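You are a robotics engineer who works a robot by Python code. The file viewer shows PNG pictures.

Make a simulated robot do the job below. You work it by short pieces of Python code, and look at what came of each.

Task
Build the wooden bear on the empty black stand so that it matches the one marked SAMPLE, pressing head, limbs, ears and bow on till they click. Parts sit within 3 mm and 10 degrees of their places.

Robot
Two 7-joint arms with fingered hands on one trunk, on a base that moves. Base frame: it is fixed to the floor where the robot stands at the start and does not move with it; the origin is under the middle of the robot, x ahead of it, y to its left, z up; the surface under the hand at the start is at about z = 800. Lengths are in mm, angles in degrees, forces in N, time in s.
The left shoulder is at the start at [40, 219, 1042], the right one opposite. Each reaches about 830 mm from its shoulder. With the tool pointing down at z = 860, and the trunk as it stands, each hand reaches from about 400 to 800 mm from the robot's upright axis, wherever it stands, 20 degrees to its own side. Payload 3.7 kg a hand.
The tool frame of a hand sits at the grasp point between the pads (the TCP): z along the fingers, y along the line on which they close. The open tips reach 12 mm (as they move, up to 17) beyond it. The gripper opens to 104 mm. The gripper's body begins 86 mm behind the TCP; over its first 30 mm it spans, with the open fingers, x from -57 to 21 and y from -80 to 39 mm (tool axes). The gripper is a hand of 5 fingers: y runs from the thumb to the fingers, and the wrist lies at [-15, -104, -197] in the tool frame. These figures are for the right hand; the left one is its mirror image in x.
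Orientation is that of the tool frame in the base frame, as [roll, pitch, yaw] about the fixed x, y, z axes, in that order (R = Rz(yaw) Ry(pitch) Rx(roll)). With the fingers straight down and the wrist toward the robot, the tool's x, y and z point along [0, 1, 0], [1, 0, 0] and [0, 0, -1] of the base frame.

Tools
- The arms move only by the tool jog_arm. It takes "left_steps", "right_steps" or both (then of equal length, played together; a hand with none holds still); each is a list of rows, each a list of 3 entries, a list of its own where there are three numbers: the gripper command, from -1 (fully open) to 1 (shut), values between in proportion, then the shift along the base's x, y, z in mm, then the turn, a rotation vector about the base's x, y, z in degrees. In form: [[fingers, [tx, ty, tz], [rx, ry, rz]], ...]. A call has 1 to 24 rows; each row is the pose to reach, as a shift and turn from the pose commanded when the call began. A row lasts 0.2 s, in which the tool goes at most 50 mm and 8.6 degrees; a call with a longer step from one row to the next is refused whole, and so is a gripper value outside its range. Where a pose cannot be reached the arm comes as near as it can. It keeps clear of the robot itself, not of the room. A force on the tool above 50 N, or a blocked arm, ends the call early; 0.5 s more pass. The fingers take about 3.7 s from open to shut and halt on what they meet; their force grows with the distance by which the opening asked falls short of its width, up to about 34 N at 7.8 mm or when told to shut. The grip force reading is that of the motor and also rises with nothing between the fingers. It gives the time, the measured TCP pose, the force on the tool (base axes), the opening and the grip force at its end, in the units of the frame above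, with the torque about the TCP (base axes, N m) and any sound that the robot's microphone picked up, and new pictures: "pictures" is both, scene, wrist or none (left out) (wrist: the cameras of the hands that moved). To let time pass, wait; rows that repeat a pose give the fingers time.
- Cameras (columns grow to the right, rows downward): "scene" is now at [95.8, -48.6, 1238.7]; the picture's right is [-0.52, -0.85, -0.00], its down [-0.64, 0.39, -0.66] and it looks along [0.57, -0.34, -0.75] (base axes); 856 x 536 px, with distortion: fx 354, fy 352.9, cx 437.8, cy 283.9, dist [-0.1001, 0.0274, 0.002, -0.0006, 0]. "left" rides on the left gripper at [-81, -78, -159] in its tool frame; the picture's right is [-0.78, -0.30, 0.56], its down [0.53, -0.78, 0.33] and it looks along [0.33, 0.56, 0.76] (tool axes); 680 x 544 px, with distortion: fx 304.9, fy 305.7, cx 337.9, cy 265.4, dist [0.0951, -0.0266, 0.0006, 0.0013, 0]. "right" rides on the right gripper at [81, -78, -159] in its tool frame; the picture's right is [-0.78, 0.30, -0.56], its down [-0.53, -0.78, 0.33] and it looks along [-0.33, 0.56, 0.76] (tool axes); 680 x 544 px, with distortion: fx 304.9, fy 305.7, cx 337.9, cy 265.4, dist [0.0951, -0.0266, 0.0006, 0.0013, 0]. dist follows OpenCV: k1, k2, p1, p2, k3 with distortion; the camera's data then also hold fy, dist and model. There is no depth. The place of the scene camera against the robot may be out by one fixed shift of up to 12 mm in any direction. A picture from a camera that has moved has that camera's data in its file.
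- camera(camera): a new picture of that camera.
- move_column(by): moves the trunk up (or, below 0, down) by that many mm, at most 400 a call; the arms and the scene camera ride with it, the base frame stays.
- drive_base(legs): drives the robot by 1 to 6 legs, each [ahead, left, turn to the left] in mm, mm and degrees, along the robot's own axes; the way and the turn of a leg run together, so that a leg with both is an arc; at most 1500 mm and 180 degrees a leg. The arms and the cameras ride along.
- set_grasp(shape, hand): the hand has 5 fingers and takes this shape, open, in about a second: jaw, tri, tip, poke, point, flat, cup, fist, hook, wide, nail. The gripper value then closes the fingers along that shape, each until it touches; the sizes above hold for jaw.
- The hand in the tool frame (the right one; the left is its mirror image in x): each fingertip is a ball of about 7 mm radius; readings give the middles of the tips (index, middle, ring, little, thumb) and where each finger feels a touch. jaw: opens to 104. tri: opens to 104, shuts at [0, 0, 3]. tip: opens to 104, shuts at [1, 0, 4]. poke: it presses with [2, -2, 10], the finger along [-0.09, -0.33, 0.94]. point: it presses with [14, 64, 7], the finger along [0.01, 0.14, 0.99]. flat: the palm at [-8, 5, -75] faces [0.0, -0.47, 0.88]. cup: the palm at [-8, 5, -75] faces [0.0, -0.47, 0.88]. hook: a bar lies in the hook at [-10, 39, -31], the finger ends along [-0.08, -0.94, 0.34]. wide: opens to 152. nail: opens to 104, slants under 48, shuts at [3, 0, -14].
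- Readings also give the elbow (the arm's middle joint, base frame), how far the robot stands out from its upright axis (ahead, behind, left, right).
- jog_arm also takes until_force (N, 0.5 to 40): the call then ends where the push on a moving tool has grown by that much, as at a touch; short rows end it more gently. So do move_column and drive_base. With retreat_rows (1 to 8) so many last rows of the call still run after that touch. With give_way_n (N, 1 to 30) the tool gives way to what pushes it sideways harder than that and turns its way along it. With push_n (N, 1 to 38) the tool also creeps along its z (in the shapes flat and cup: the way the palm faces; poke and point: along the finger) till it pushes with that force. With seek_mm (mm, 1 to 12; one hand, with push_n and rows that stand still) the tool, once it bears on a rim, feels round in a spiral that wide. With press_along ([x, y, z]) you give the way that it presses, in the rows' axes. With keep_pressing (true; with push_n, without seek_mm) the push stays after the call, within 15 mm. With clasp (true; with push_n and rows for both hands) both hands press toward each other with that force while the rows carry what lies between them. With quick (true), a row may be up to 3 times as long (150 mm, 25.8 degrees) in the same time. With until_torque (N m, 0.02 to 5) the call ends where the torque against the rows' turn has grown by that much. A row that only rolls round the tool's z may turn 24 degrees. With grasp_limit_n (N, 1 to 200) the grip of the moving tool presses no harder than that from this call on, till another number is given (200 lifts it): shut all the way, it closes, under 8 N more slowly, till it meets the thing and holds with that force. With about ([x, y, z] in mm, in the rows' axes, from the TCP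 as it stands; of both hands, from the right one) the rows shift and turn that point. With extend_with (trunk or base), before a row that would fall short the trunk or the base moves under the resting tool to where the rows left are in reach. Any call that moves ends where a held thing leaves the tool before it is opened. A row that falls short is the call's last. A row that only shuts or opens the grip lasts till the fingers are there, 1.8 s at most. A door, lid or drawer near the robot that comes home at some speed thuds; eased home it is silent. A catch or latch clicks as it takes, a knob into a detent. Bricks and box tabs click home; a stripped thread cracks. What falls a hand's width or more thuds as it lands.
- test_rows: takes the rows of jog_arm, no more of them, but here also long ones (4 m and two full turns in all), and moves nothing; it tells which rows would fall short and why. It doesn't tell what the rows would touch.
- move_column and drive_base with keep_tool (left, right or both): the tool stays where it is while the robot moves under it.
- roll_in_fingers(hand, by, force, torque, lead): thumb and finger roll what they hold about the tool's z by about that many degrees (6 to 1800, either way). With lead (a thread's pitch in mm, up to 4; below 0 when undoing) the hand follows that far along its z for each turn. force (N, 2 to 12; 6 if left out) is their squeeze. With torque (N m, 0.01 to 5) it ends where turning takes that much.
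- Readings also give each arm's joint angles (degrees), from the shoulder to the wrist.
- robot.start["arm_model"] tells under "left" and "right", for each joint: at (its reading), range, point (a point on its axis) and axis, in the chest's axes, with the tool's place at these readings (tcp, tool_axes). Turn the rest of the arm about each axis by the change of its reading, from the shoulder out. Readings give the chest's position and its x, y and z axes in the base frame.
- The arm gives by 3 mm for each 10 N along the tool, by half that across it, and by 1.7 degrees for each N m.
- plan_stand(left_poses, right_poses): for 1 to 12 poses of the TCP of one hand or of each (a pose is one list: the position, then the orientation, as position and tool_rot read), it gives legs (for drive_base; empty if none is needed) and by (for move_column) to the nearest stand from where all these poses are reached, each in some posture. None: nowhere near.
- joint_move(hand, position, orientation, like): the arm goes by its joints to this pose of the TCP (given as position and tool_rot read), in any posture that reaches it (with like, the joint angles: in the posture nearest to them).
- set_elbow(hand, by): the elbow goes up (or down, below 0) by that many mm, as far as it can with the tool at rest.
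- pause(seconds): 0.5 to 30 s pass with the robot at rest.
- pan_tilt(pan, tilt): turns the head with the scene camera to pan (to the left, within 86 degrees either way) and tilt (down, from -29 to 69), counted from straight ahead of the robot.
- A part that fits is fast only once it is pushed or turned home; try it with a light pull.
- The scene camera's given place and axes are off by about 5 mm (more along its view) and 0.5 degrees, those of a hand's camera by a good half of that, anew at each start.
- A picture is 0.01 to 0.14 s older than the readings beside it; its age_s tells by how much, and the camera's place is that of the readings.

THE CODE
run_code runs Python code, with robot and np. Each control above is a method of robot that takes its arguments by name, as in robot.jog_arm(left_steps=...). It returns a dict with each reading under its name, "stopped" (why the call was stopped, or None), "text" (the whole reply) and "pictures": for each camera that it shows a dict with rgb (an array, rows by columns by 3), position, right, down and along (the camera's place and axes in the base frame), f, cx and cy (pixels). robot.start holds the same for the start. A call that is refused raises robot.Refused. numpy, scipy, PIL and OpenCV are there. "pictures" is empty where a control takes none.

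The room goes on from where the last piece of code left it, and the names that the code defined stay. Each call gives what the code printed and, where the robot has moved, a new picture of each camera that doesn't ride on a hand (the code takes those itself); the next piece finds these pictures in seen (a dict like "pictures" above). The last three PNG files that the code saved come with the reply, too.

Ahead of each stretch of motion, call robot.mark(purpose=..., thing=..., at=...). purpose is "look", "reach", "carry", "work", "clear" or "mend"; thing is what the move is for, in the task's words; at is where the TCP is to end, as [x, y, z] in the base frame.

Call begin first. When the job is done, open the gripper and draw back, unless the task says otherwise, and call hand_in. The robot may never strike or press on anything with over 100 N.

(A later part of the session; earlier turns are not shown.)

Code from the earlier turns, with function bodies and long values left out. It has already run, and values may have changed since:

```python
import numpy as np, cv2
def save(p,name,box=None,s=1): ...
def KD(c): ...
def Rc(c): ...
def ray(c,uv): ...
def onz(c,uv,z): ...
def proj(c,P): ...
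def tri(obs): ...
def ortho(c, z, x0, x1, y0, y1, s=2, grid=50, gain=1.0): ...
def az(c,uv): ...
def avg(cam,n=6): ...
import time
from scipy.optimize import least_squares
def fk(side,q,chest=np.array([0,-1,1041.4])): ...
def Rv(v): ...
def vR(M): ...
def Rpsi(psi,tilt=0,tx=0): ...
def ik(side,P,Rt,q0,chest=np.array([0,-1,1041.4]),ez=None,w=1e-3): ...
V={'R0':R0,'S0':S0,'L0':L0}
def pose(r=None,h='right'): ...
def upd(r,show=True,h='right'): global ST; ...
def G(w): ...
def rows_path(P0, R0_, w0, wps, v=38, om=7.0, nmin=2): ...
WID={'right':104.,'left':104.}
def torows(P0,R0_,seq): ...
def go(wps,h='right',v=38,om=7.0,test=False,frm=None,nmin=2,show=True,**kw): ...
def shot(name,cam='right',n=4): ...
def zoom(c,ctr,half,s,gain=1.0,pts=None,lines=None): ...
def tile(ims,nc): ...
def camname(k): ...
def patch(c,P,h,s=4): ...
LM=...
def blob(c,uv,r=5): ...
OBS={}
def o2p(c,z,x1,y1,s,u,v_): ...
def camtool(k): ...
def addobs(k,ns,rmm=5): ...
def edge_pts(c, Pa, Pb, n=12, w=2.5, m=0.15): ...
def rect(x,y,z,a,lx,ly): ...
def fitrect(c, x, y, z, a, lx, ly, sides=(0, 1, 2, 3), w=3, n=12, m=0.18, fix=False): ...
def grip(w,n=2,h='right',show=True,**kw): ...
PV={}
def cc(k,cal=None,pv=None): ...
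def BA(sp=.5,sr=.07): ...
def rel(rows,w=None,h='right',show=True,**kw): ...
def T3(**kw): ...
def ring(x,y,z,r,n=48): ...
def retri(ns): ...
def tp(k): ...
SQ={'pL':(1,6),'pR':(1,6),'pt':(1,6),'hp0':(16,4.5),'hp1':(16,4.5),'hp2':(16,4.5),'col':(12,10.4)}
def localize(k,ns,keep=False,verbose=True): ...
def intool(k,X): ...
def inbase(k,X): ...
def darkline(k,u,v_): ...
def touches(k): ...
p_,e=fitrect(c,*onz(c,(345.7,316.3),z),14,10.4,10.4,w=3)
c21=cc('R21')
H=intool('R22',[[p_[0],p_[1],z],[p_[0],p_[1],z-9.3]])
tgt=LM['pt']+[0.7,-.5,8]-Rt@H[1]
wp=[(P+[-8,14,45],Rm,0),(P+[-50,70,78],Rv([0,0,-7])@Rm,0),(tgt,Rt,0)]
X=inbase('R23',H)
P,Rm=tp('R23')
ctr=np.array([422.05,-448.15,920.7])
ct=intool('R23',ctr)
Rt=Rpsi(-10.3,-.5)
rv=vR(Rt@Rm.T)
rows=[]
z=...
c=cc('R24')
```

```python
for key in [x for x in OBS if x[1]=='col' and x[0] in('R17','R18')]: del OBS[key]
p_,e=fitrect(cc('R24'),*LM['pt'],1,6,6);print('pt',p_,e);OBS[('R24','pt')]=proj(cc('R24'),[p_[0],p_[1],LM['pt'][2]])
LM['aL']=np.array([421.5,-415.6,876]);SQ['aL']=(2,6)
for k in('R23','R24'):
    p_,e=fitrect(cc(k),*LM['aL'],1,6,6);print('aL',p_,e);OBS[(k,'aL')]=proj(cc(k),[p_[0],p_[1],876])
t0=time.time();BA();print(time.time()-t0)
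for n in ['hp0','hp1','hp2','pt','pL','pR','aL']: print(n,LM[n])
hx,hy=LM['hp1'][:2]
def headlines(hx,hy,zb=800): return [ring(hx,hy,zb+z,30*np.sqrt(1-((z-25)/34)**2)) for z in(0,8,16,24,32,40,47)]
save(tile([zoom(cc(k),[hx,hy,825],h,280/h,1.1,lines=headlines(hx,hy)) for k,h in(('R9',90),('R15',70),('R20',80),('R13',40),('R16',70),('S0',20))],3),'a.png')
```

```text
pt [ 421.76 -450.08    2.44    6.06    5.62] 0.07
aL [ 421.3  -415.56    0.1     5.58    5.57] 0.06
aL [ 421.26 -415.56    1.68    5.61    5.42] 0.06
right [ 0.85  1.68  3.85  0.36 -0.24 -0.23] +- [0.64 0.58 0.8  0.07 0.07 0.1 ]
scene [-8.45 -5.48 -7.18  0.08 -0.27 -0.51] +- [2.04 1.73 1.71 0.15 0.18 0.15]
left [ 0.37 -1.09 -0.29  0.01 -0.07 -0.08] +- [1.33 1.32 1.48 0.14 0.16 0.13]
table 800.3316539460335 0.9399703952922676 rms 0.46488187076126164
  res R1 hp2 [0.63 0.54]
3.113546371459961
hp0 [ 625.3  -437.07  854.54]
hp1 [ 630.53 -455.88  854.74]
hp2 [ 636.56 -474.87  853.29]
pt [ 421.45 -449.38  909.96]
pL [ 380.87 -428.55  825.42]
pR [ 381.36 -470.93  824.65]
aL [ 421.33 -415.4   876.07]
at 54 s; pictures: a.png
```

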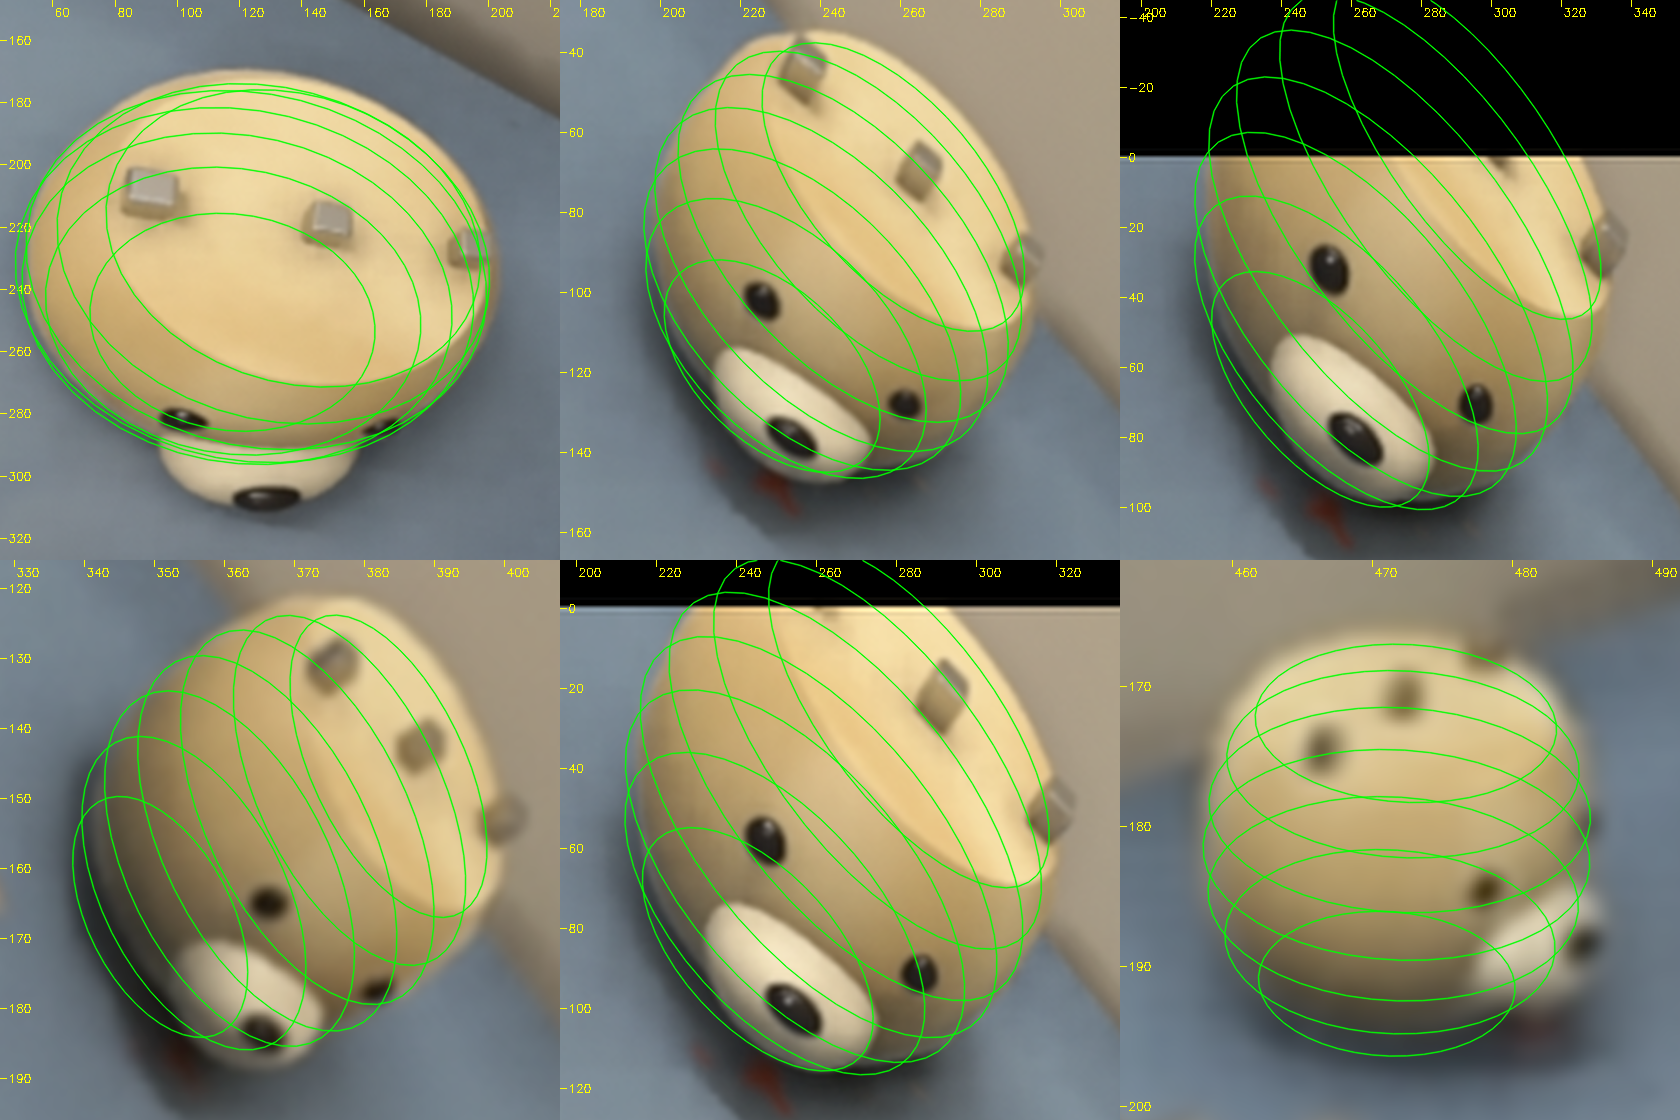

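```python
for key in [x for x in OBS if x[1].startswith('hp') and x[0]=='R15']: del OBS[key]
def curve_pts(c,C,w=3):
    out=[]
    for i in range(len(C)-1):
        e=edge_pts(c,C[i],C[i+1],1,w,.5)
        if len(e): out.append(e[0])
    return np.array(out).reshape(-1,2)
def arc(x,y,z,r,a0,a1,n=30): a=np.radians(np.linspace(a0,a1,n));return np.c_[x+r*np.cos(a),y+r*np.sin(a),np.full(n,z)]
def fitcircle(views,p,w=3,fix=()):
    p=np.array(p,float);p0=p.copy()
    for it in range(3):
        E=[]
        for k,a0,a1 in views:
            c=cc(k);E.append([ray(c,u) for u in curve_pts(c,arc(*p,a0,a1),w if it==0 else 1.8)])
        E=[(e[0][0],np.array([d for o,d in e])) for e in E if len(e)]
        def f(p):
            r=[]
            for o,D in E:
                t=(p[2]-o[2])/D[:,2];X=o+D*t[:,None];r.append((np.linalg.norm(X[:,:2]-p[:2],axis=1)-p[3])*np.abs(D[:,2])*300/t)
            return np.concatenate(r+[[(p[i]-p0[i])*100 for i in fix]])
        s=least_squares(f,p,loss='soft_l1',f_scale=.3);p=s.x
    return p,np.median(np.abs(s.fun))
for n,d in {'eL':dict(R9=(102,282),R15=(225.3,102.2),R16=(247.3,58.5),R20=(252.3,28.5),R13=(366.5,165),R1=(301.5,231.7),R12=(320.3,193.5),R23=(313.3,168.3),S0=(478.1,184.7)),'eR':dict(R15=(261,128),R16=(285.7,92),R20=(289,62),R13=(382,177.4),R1=(319.5,239))}.items():
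    for k,uv in d.items(): OBS[(k,n)]=np.array(uv,float)
retri(['eL','eR']);BA()
for n in ['hp0','hp1','hp2','eL','eR','pt']: print(n,LM[n])
hc,e=fitcircle([('R9',0,360),('R15',100,270),('R16',150,270),('R13',80,250),('R1',80,260),('R20',170,270)],[632,-456.5,847.5,23.5]);print(hc,e)
print(fitcircle([('R9',0,360)],hc,fix=(2,)))
for n in('hp0','hp1','hp2'): print(n,fitrect(cc('R9'),*LM[n],16,4.3,4.3,w=1.5))
def headlines(hx,hy,zt): return [ring(hx,hy,zt+z,30*np.sqrt(1-((z+20.5)/33)**2)) for z in(-47,-40,-30,-20,-10,0)]
save(tile([zoom(cc(k),[hx,hy,825],h,280/h,1.1,lines=headlines(*hc[:3]),pts=[LM['hp%d'%i] for i in range(3)]) for k,h in(('R9',90),('R15',70),('R20',80),('R13',40),('R16',70),('S0',20))],3),'a.png')
```

```text
right [ 0.94  1.68  3.81  0.36 -0.21 -0.23] +- [0.64 0.58 0.8  0.07 0.07 0.1 ]
scene [-8.12 -4.64 -7.51  0.01 -0.23 -0.53] +- [2.02 1.68 1.7  0.14 0.18 0.15]
left [ 0.25 -1.03 -0.38  0.01 -0.07 -0.08] +- [1.32 1.31 1.47 0.14 0.16 0.13]
table 800.2801714375436 0.9367049378905342 rms 1.1948517651848336
  res R1 hp2 [0.65 0.55]
  res R20 a [-1.08 -0.72]
  res R20 c [-0.44 -0.68]
  res R20 eL [0.23 0.9 ]
  res R16 eR [-0.44 -1.37]
  res R20 eR [5.24 5.25]
hp0 [ 625.86 -436.96  853.19]
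hp1 [ 631.32 -456.03  853.06]
hp2 [ 636.73 -474.88  852.9 ]
eL [ 602.05 -451.41  835.17]
eR [ 607.07 -474.35  836.31]
pt [ 421.45 -449.39  909.93]
[ 631.22 -456.03  848.52   23.54] 0.154501715681506
(array([ 631.27, -456.  ,  848.52,   23.56]), np.float64(0.12072186548847376))
hp0 (array([ 626.18, -436.99,   21.3 ,    4.66,    4.19]), 0.05)
hp1 (array([ 631.83, -456.04,   17.24,    4.54,    5.02]), 0.05)
hp2 (array([ 637.25, -474.82,   15.93,    4.63,    4.33]), 0.04)
at 54 s; pictures: a.png
```

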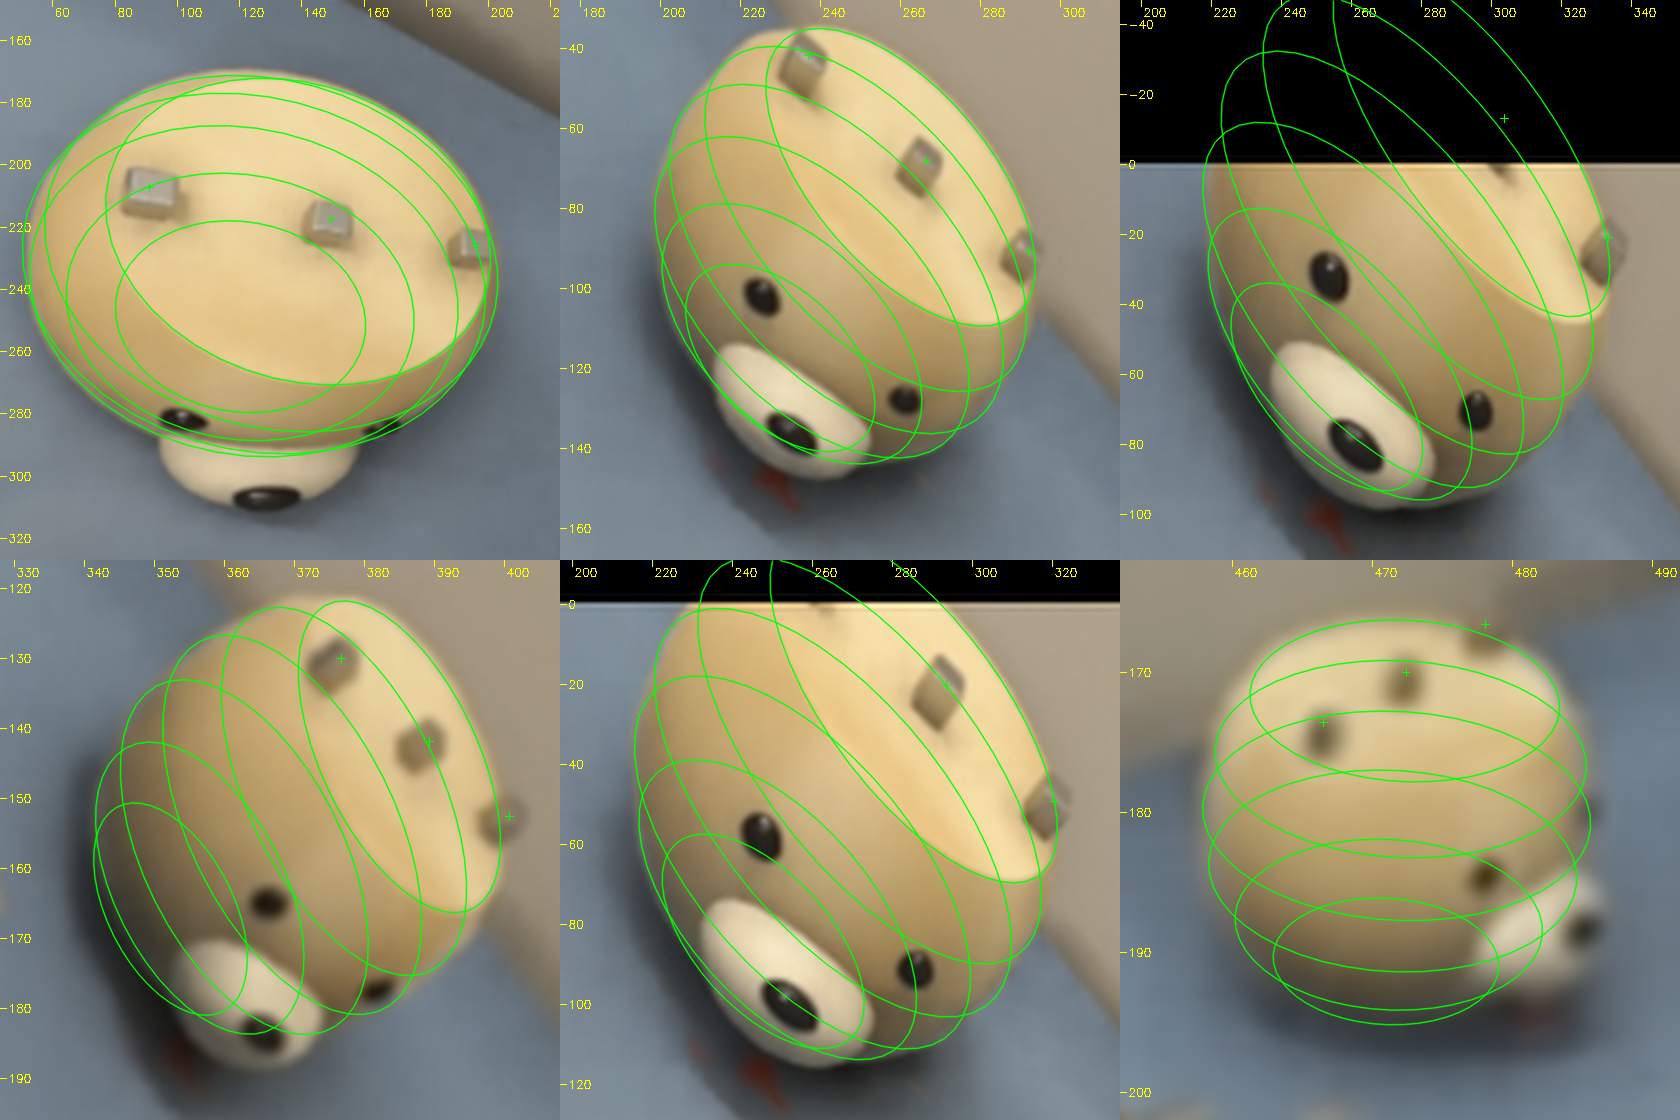

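```python
del OBS[('R20','eR')]
P,Rm=tp('R24');Rg=Rpsi(-29)
wp=[(P+[0,0,32],Rm,52),(P+[70,-2,45],Rpsi(-17),60),([630.5,-456,890],Rg,80)]
go(wp+[([632,-456.5,832],Rg,76)],test=True,frm=(P,Rm))
robot.mark(purpose='clear',thing='white collar on the post',at=[422,-450,920])
grip(51,1,show=False,grasp_limit_n=22)
shot('R25')
robot.mark(purpose='reach',thing='head of the bear',at=[632,-456.5,832])
go(wp,frm=(P,Rm),v=36,show=False)
upd(robot.set_grasp(shape='tri',hand='right'));WID['right']=104
shot('R26');shot('S26','scene');localize('R26',list('abch'),keep=True);c=cc('R26');save(c,'r.png',s=2);print(tp('R26')[0])
print(fitcircle([('R26',0,360)],hc,fix=(2,)))
save(zoom(cc('S26'),[422,-450,870],45,10,1.3,pts=[LM['pt'],LM['pL'],LM['pR']]),'a.png')
```

```text
10 rows; every row is in reach
right fingertips at the last pose, as now bent (base frame): [[656.0, -469.0, 845.0], [626.0, -463.0, 889.0], [616.0, -477.0, 896.0], [609.0, -487.0, 901.0], [610.0, -443.0, 846.0]]
t: 59.5
right_position: [630.6, -459.4, 889.2]
right_tool_rot: [-179.9, -0.2, 60.6]
right_wrist_force: [0.7, -0.7, 0.5]
right_wrist_torque: [-0.01, -0.03, -0.02]
right_finger_gap: 97.2
right_gripper_force: 0.1
right_shape: tri
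right_fingertips: [[9.2, 58.2, 3.0], [-8.9, 53.1, 4.7], [-25.0, -7.4, -54.5], [-36.2, -7.8, -61.8], [-0.3, -58.8, 0.9]]
right_joint angles: [-54.0, 138.9, 27.0, 66.8, 102.3, -42.1, 49.3]
right_elbow: [249.7, -421.2, 1170.9]
stands out: [697.0, 407.0, 294.0, 525.0]
chest position: [1.3, -1.5, 1042.7]
--
R26 pv [-0.5   0.01 -0.31  0.    0.01 -0.01] {'a': [-0.1, 0.1], 'h': [0.1, 0.0]}
[ 630.46 -458.35  889.1 ]
(array([ 631.38, -456.72,  848.52,   23.69]), np.float64(0.17001432892819968))
at 60 s; pictures: scene, r.png, a.png
```

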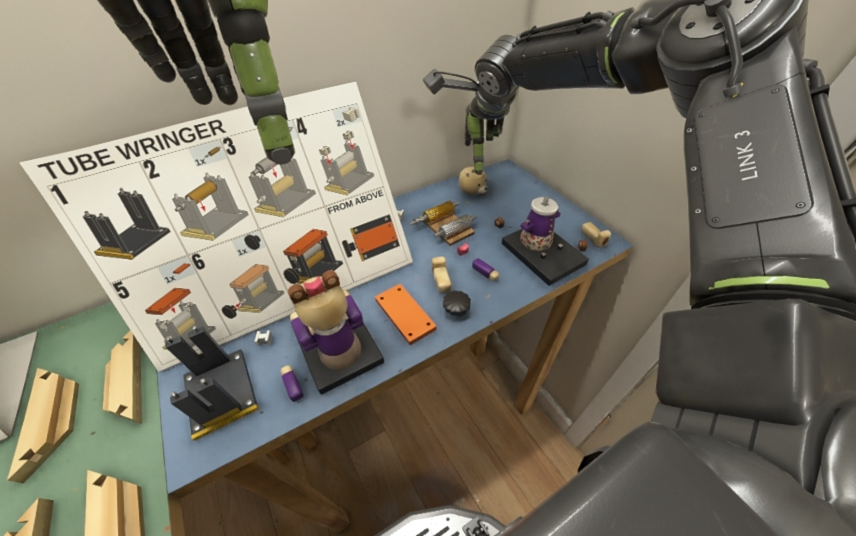

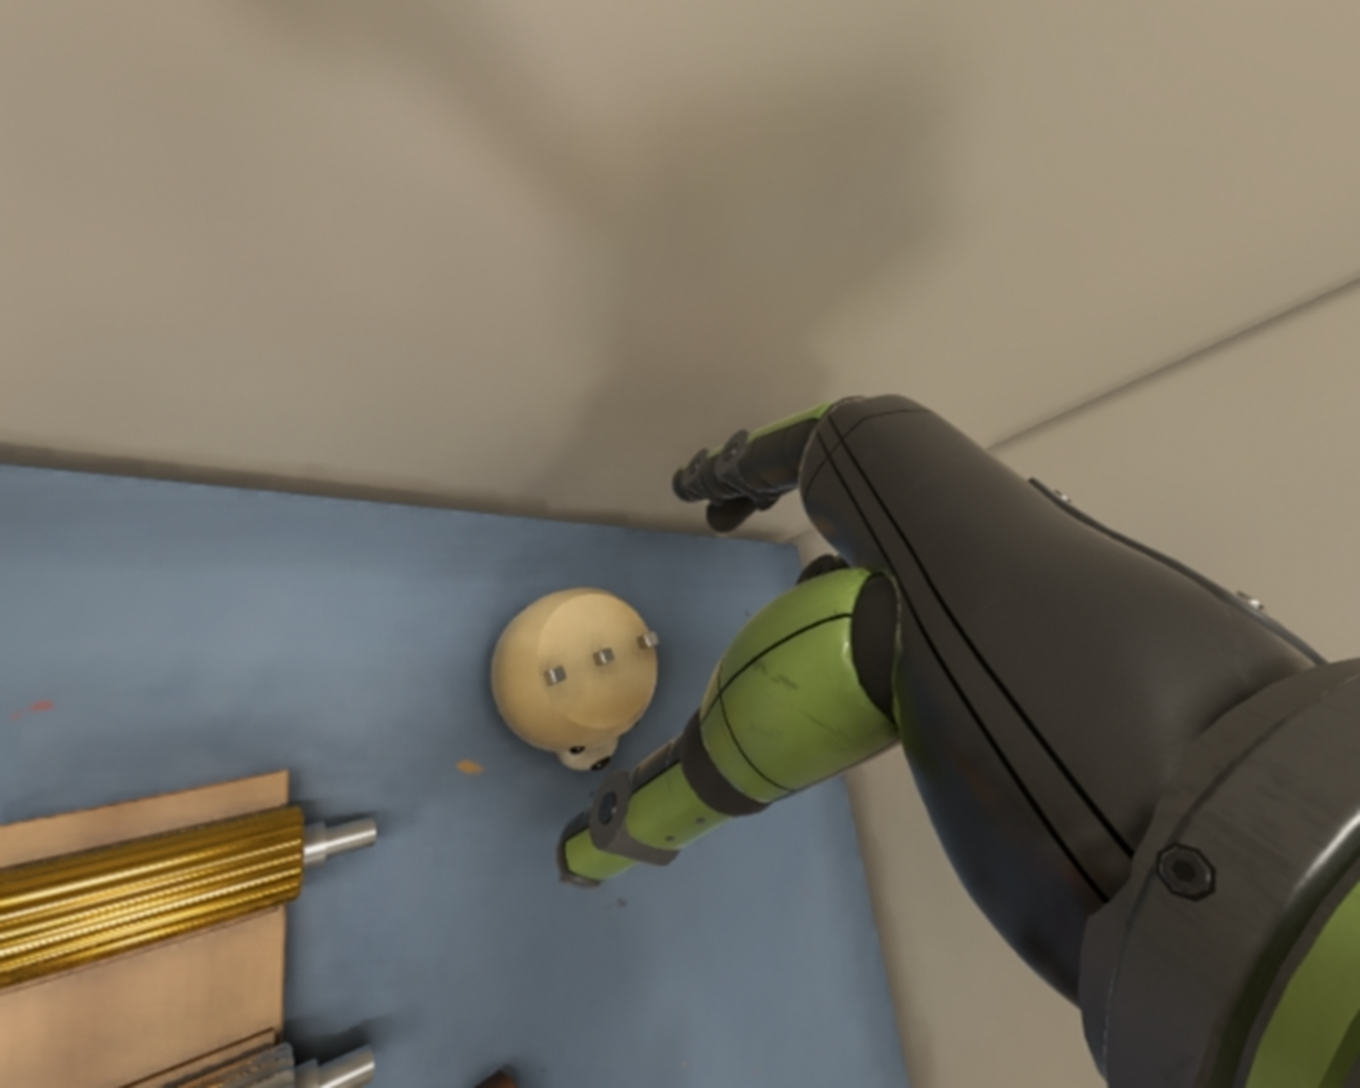

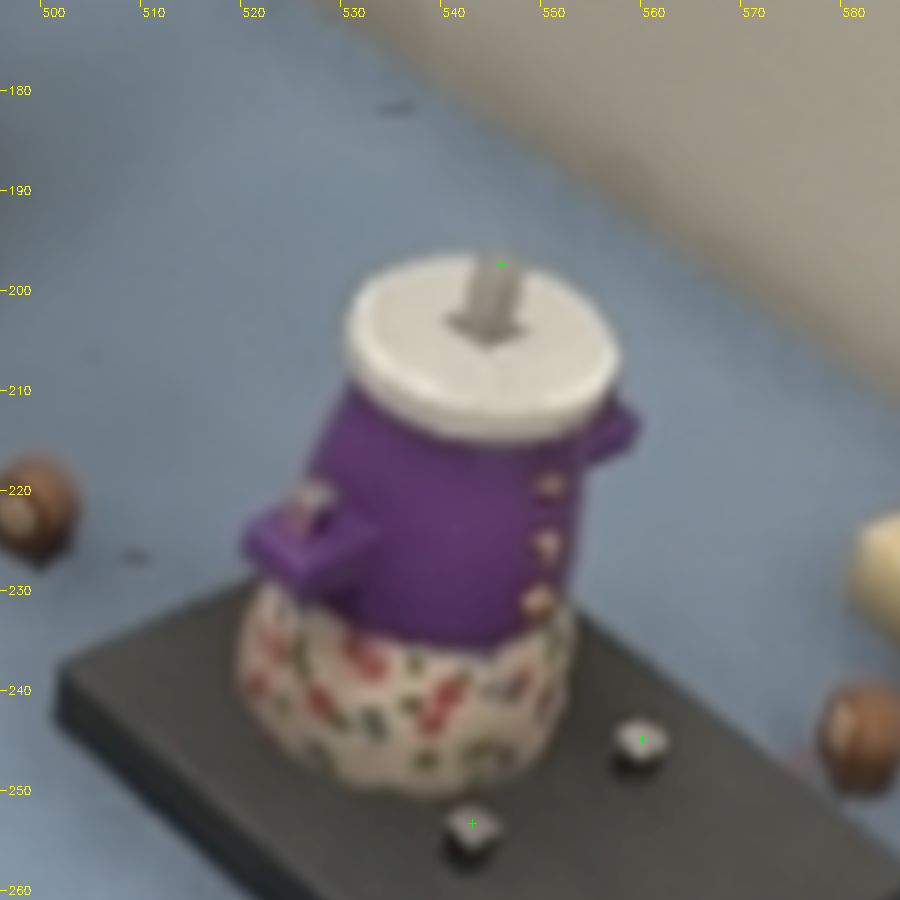

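```python
P,Rm=tp('R26')
go([([632.7,-457.1,832.5],Rm,76)],v=13,frm=(P,Rm),show=False)
shot('R27');localize('R27',list('abch'),keep=True)
grip(0,1,grasp_limit_n=22)
shot('R28');localize('R28',list('abch'),keep=True)
for k in('R27','R28'): print(tp(k)[0],fitcircle([(k,0,250)],hc,w=4,fix=(2,3)))
print(touches('R28'))
save(tile([zoom(cc(k),(335,325),70,6,1.2,pts=[LM['hp%d'%i] for i in range(3)]) for k in('R27','R28')],2),'r.png')
```

```text
R27 pv [ 0.71  0.04 -0.02  0.   -0.01  0.01] {'a': [-0.0, -0.1]}
t: 63.2
right_position: [633.0, -458.0, 832.7]
right_tool_rot: [-179.8, -0.2, 60.6]
right_wrist_force: [-0.9, 0.0, -0.7]
right_mean force: [-0.17, -0.07, 0.11]
right_wrist_torque: [0.01, 0.0, 0.03]
right_finger_gap: 47.9
right_gripper_force: 21.9
right_shape: tri
right_fingertips: [[8.9, 29.3, 4.1], [-8.7, 30.3, 4.7], [-25.4, -6.9, -60.1], [-35.5, -8.2, -64.3], [0.0, -35.5, 3.4]]
right_touch: [[7.0, 24.9, 3.9], [-9.2, 25.9, 3.9], -, -, [-0.6, -31.4, 2.4]]
right_joint angles: [-60.1, 139.7, 25.6, 66.9, 98.9, -35.9, 54.9]
right_elbow: [264.8, -416.9, 1151.0]
right joints allow a turn about the tool's z of: [30.0, -30.0]
stands out: [690.0, 407.0, 294.0, 523.0]
chest position: [1.3, -1.5, 1042.7]
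--
R28 pv [ 0.76  0.26 -0.1   0.01 -0.02  0.01] {'a': [-0.1, -0.1]}
[ 633.15 -457.26  831.89] (array([ 630.88, -456.28,  848.52,   23.54]), np.float64(0.1863776925164328))
[ 632.6  -456.95  832.02] (array([ 629.9 , -456.22,  848.52,   23.54]), np.float64(0.21023646315054895))
[[657.7, -463.0, 828.1], [650.7, -477.6, 828.1], None, None, [604.9, -442.1, 829.7]]
at 63 s; pictures: scene, r.png
```

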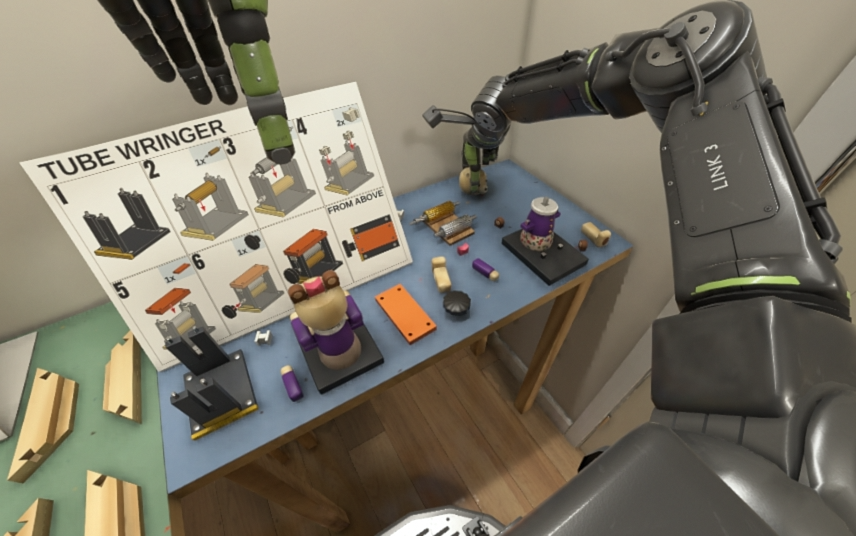

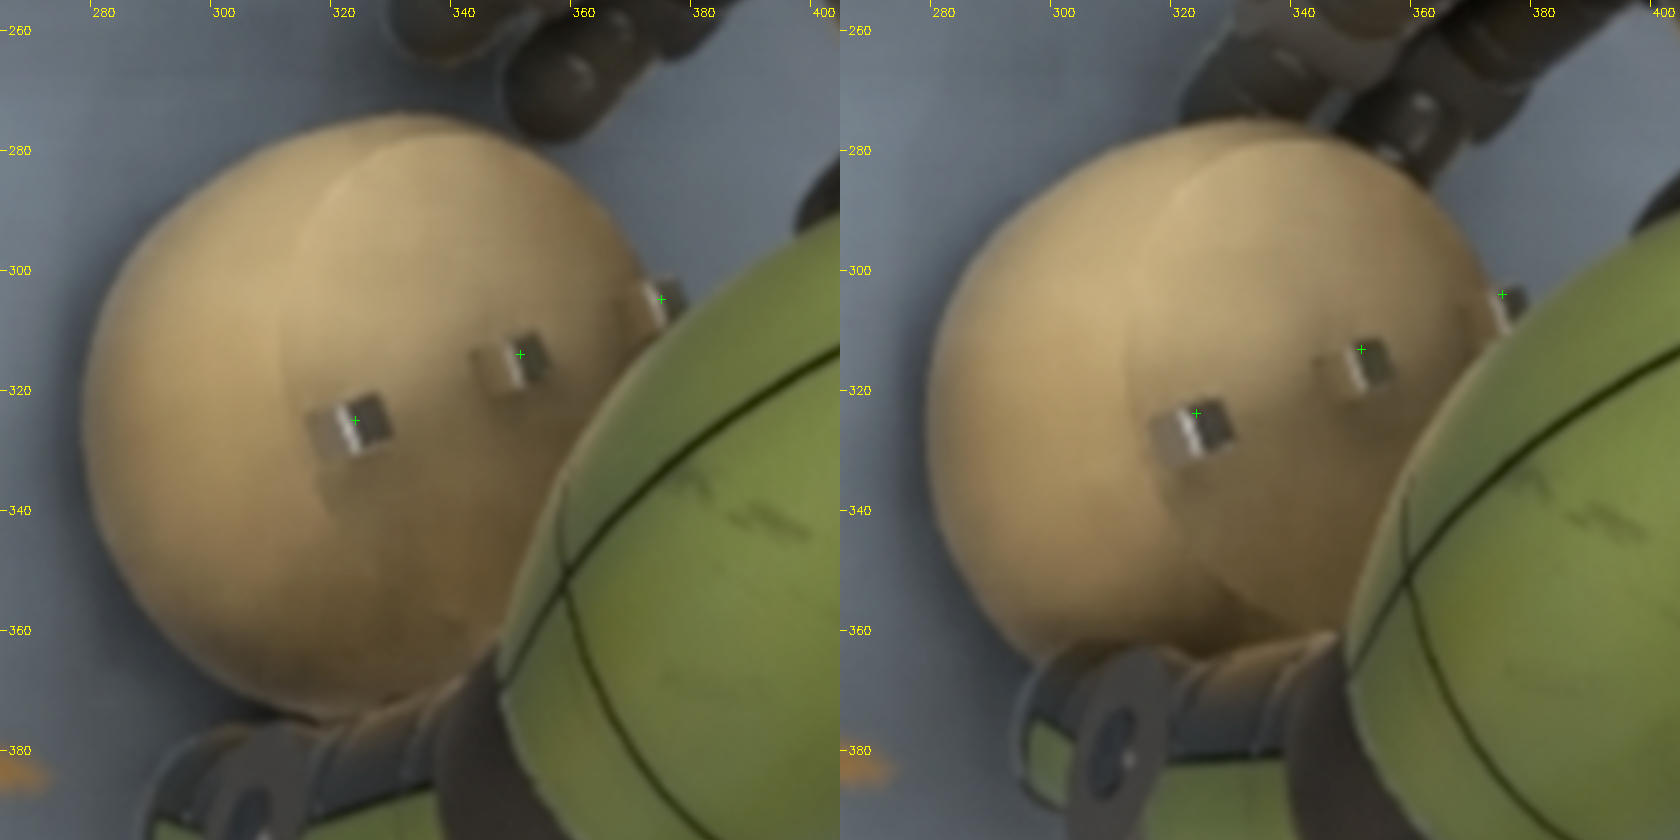

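```python
H=intool('R28',[[630.0,-456.1,848.5],[630.0,-456.1,800.3]]);print(H)
P,Rm=tp('R28');Rt=Rv([0,0,-15.1])@Rm
tgt=LM['pt']+[0.5,-1,7]-Rt@H[1];print(tgt)
wp=[(P+[-5,0,50],Rm,0),(P+[-90,4,120],Rv([0,0,-7])@Rm,0),(tgt,Rt,0)]
go(wp+[(tgt-[0,0,22],Rt,0)],test=True,frm=(P,Rm))
robot.mark(purpose='carry',thing='head onto the post',at=[float(tgt[0]),float(tgt[1]),930])
go(wp,v=34,frm=(P,Rm))
shot('R29');shot('S29','scene');localize('R29',list('acd')+['pL','pR','aL'],keep=True)
c=cc('R29');X=inbase('R29',H);print(X)
print(fitcircle([('R29',-15,235)],[*X[0],23.54],w=3,fix=(2,3)))
save(c,'r.png',s=2);save(tile([zoom(c,(325,325),70,6,1.2),zoom(cc('S29'),[422,-450,915],42,10,1.3,pts=[LM['pt'],X[0]],lines=[ring(*X[0],23.5),ring(*(X[0]-[0,0,20.5]),30)])],2),'a.png')
```

```text
[[ -0.47  -2.7  -16.47]
 [ -0.64  -2.64  31.72]]
[ 424.24 -451.89  948.65]
10 rows; every row is in reach
right fingertips at the last pose, as now bent (base frame): [[452.0, -465.0, 924.0], [440.0, -478.0, 924.0], [402.0, -464.0, 988.0], [394.0, -471.0, 994.0], [400.0, -427.0, 925.0]]
t: 65.8
right_position: [424.4, -453.5, 948.4]
right_tool_rot: [179.9, 0.0, 45.9]
right_wrist_force: [0.0, -0.2, -0.8]
right_wrist_torque: [0.01, 0.01, -0.01]
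right_finger_gap: 45.2
right_gripper_force: 21.8
right_shape: tri
right_fingertips: [[7.9, 28.7, 4.2], [-8.7, 30.3, 4.7], [-25.3, -5.8, -65.0], [-37.3, -5.8, -69.7], [-0.3, -36.2, 3.3]]
right_touch: [[7.1, 25.3, 3.8], [-9.4, 26.0, 3.7], -, -, [-0.2, -30.6, 2.9]]
right_joint angles: [-2.8, 121.0, 3.4, 115.8, 80.7, -66.7, 80.6]
right_elbow: [69.5, -485.6, 1202.0]
right joints allow a turn about the tool's z of: [130.0, -210.0]
stands out: [475.0, 408.0, 294.0, 570.0]
chest position: [1.3, -1.4, 1039.8]
--
R29 pv [-1.5   1.27 -0.16  0.04  0.03 -0.02] {'pL': [-0.1, 0.3], 'pR': [-0.1, 0.1], 'aL': [0.0, -0.1]}
[[ 421.12 -450.06  965.42]
 [ 421.12 -450.22  917.22]]
(array([ 420.6 , -450.11,  965.42,   23.54]), np.float64(0.31053910534219764))
at 66 s; pictures: scene, r.png, a.png
```

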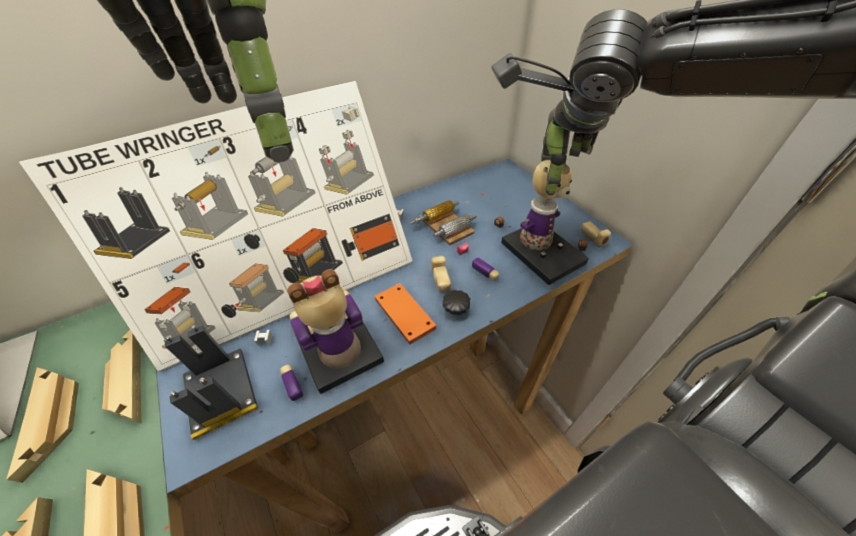

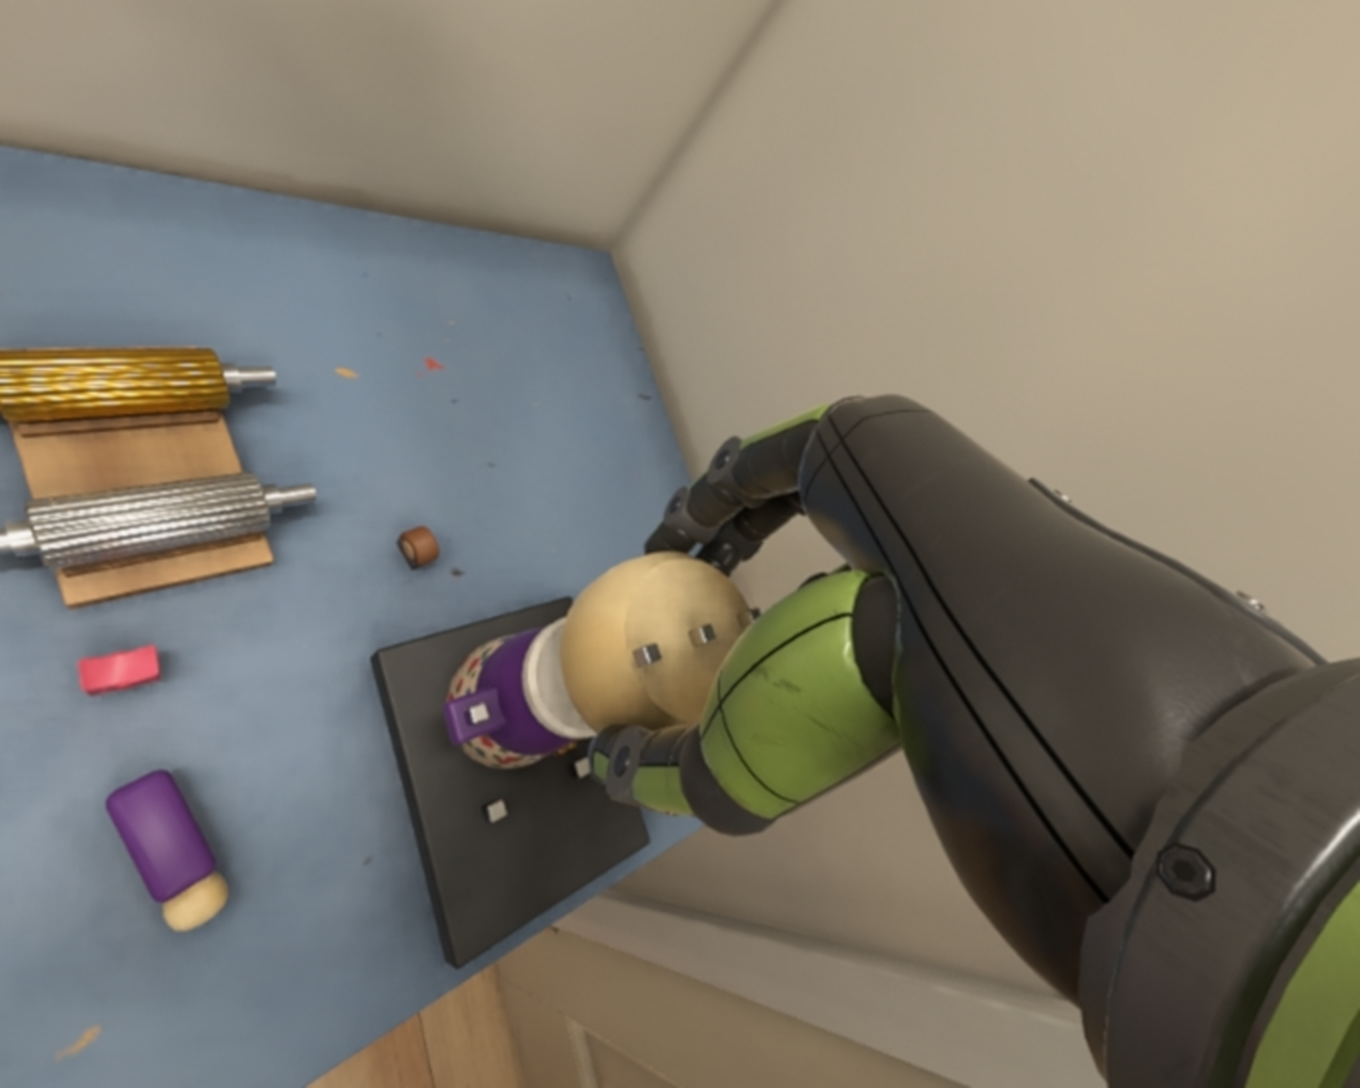

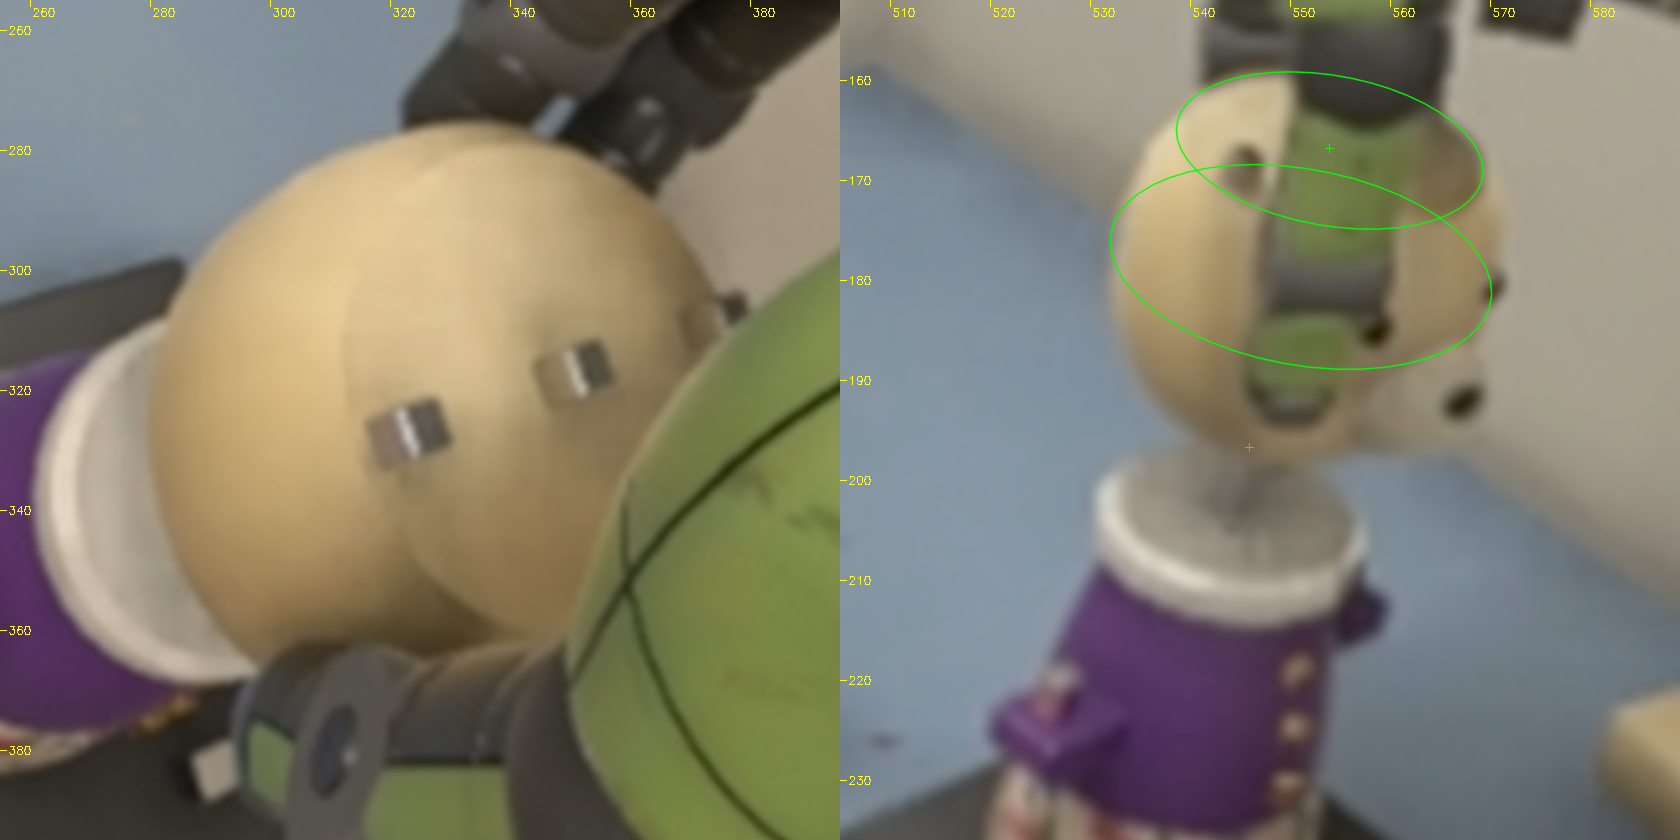

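```python
def localize(k,ns,keep=True,verbose=True):
    PV.pop(k,None)
    for it in range(2):
        c=cc(k);ob={}
        for n in ns:
            uv=proj(c,LM[n])
            if not(14<uv[0]<c['rgb'].shape[1]-15 and 14<uv[1]<c['rgb'].shape[0]-15): continue
            if n in SQ:
                a,sz=SQ[n];p_,e=fitrect(c,*LM[n],a,sz,sz,w=3)
                if e<.08 and abs(p_[3]-sz)<1.0 and abs(p_[4]-sz)<1.1: ob[n]=proj(c,[p_[0],p_[1],LM[n][2]])
            else:
                r=int(np.clip(np.linalg.norm(proj(c,LM[n]+np.array([0,5,0]))-uv),4,12))
                x0,y0=int(round(uv[0])),int(round(uv[1]));pa=c['rgb'][y0-r:y0+r+1,x0-r:x0+r+1].astype(float)
                bd=np.concatenate([pa[0],pa[-1],pa[:,0],pa[:,-1]])
                if len(n)==1 and (np.percentile(bd[:,2]-bd[:,0],12)<4 or bd[:,1].std()>12): continue
                o=blob(c,uv,r)
                if not np.allclose(o,uv): ob[n]=o
        def f(d):
            c=cc(k,pv=d);return np.concatenate([(proj(c,LM[n])-uv)/.35 for n,uv in ob.items()]+[d/[.6,.6,.6,.05,.05,.05]])
        s=least_squares(f,np.zeros(6),loss='soft_l1',f_scale=2);PV[k]=s.x
    if verbose: print(k,'pv',s.x,{n:(proj(cc(k),LM[n])-uv).round(1).tolist() for n,uv in ob.items()})
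    if keep:
        for key in [x for x in OBS if x[0]==k and x[1] in ns]: del OBS[key]
        for n,uv in ob.items(): OBS[(k,n)]=uv
_blob=blob
def blob(c,uv,r=5):
    x0,y0=int(round(uv[0])),int(round(uv[1]))
    im=c['rgb'][y0-r:y0+r+1,x0-r:x0+r+1].astype(float)
    X,Y=np.meshgrid(np.arange(-r,r+1),np.arange(-r,r+1));m=(X**2+Y**2<=r*r+1);X=X[m];Y=Y[m];I=im[m]
    def f(p):
        dx=X-p[0];dy=Y-p[1];g=np.exp(-.5*((p[2]*dx+p[3]*dy)**2+(p[4]*dy)**2))
        A=np.stack([np.ones_like(g),X,Y,g],1);return (A@np.linalg.lstsq(A,I,rcond=None)[0]-I).ravel()
    s=least_squares(f,[uv[0]-x0,uv[1]-y0,3/r,0,3/r]);o=np.array([x0+s.x[0],y0+s.x[1]])
    A=np.stack([np.ones_like(X),X,Y],1).astype(float);e0=((A@np.linalg.lstsq(A,I,rcond=None)[0]-I)**2).sum()
    return o if np.linalg.norm(o-uv)<max(2.5,r/3) and (s.fun**2).sum()<.45*e0 else np.array(uv)
del OBS[('R29','pR')]
localize('R29',list('acde')+['pL','aL'])
c=cc('R29')
LM['k']=onz(c,(216,182),800.2);LM['l']=onz(c,(245,232),800.2);LM['j']=onz(c,(183.5,430),800.2);LM['m']=onz(c,(322,198),800.2);LM['n']=onz(cc('R15'),(175.5,451.5),800.2)
ALLB=list('abcdefhjklmn')
for k in [k for k in V if k[0]=='R' and k not in('R0','R0t','R18')]:
    i=int(k[1:]);ns=[n for n in ALLB if not(n in'km' and i<29)]
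    old=PV.get(k);localize(k,ns+(['pL','aL'] if k=='R29' else []),verbose=False)
t0=time.time();BA();print(time.time()-t0)
for n in ['hp0','hp1','hp2','pt','pL','pR','aL']: print(n,LM[n])
print(np.array([PV[k] for k in PV if k[0]=='R']).std(0),PV['R29'],PV['R28'])
hc,e=fitcircle([('R9',0,360),('R15',100,270),('R16',150,270),('R13',80,250),('R1',80,260),('R26',0,250),('R27',0,140)],hc);print(hc,e)
h28=fitcircle([('R28',-10,150)],[630,-456.1,hc[2],hc[3]],fix=(2,3))[0];print(h28,fitcircle([('R27',-10,150)],hc,fix=(2,3)))
H=intool('R28',[h28[:3],h28[:3]-[0,0,48.2]]);print(H,inbase('R29',H))
```

```text
R29 pv [-1.49  1.25 -0.22  0.04  0.04 -0.01] {'c': [-0.2, 0.1], 'd': [0.1, 0.1], 'e': [-0.0, -0.0], 'pL': [-0.0, 0.3], 'aL': [0.1, -0.1]}
right [ 1.31  1.87  3.74  0.4  -0.16 -0.25] +- [0.58 0.45 0.71 0.05 0.06 0.07]
scene [-8.2  -5.08 -7.09  0.01 -0.27 -0.56] +- [1.95 1.64 1.65 0.14 0.17 0.13]
left [ 0.34 -1.24 -0.21 -0.01 -0.11 -0.11] +- [1.3  1.3  1.44 0.13 0.16 0.13]
table 800.835319072824 0.8527090277952433 rms 0.5433921544707184
  res R20 eL [0.78 1.97]
6.798044443130493
hp0 [ 625.38 -437.18  853.68]
hp1 [ 630.91 -456.27  853.39]
hp2 [ 636.41 -475.17  853.04]
pt [ 421.37 -449.64  910.21]
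pL [ 380.74 -428.87  825.3 ]
pR [ 381.2  -471.13  824.75]
aL [ 421.24 -415.71  876.15]
[0.54 0.35 0.32 0.03 0.04 0.04] [-1.    0.73 -0.17  0.07  0.09 -0.03] [ 0.48 -0.07 -0.04 -0.   -0.03  0.01]
[ 630.56 -456.41  848.98   23.44] 0.12467638526125796
[ 629.19 -456.57  848.98   23.44] (array([ 630.42, -456.46,  848.98,   23.44]), np.float64(0.13597995701926724))
[[ -0.87  -3.17 -16.87]
 [ -1.03  -3.12  31.33]] [[ 420.84 -450.48  965.73]
 [ 420.78 -450.6   917.53]]
at 66 s; pictures: none, as the robot has not moved
```

```python
dx,dy=.6,.9
rel([[dx,dy,-z] for z in [1.5,4,6,8,10,12,14,16,18,19.5]],until_force=4)
shot('R30');localize('R30',ALLB+['pL','aL']);print(inbase('R30',H))
save(zoom(cc('R30'),(325,325),70,6,1.2),'a.png')
```

```text
t: 68.2
right_position: [425.6, -451.1, 936.2]
right_tool_rot: [-180.0, -0.1, 45.9]
right_wrist_force: [0.1, 0.3, -0.7]
right_wrist_torque: [0.03, 0.06, -0.02]
right_finger_gap: 44.5
right_gripper_force: 22.0
right_shape: tri
right_fingertips: [[9.1, 29.3, 4.3], [-8.0, 30.4, 4.1], [-25.4, -4.4, -65.1], [-37.3, -5.8, -69.7], [-1.3, -35.9, 3.0]]
right_touch: [[6.9, 24.9, 3.7], [-8.3, 26.8, 4.2], -, -, [-1.0, -31.2, 2.3]]
right_joint angles: [-4.5, 120.4, 3.1, 116.6, 78.8, -65.8, 82.4]
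right_elbow: [71.0, -490.5, 1199.6]
right joints allow a turn about the tool's z of: [130.0, -210.0]
stands out: [476.0, 408.0, 293.0, 572.0]
chest position: [1.1, -1.5, 1039.7]
stopped in row 10 (right hand): the force on the tool changed by as much as was asked; the commanded pose now lies on the row's line, as far along as the tool got
--
STOPPED stopped in row 10 (right hand): the force on the tool changed by as much as was asked; the commanded pose now lies on the row's line, as far along as the tool got
R30 pv [ 0.23  1.06  0.23  0.03 -0.01  0.02] {'a': [0.0, -0.1], 'c': [-0.0, -0.1], 'd': [0.1, -0.0], 'e': [-0.0, 0.0], 'j': [0.1, 0.1], 'l': [0.1, -0.1], 'm': [-0.5, -0.1], 'pL': [-0.1, 0.2], 'aL': [-0.0, -0.1]}
[[ 421.66 -449.21  952.15]
 [ 421.58 -449.25  903.95]]
at 68 s; pictures: scene, a.png
```

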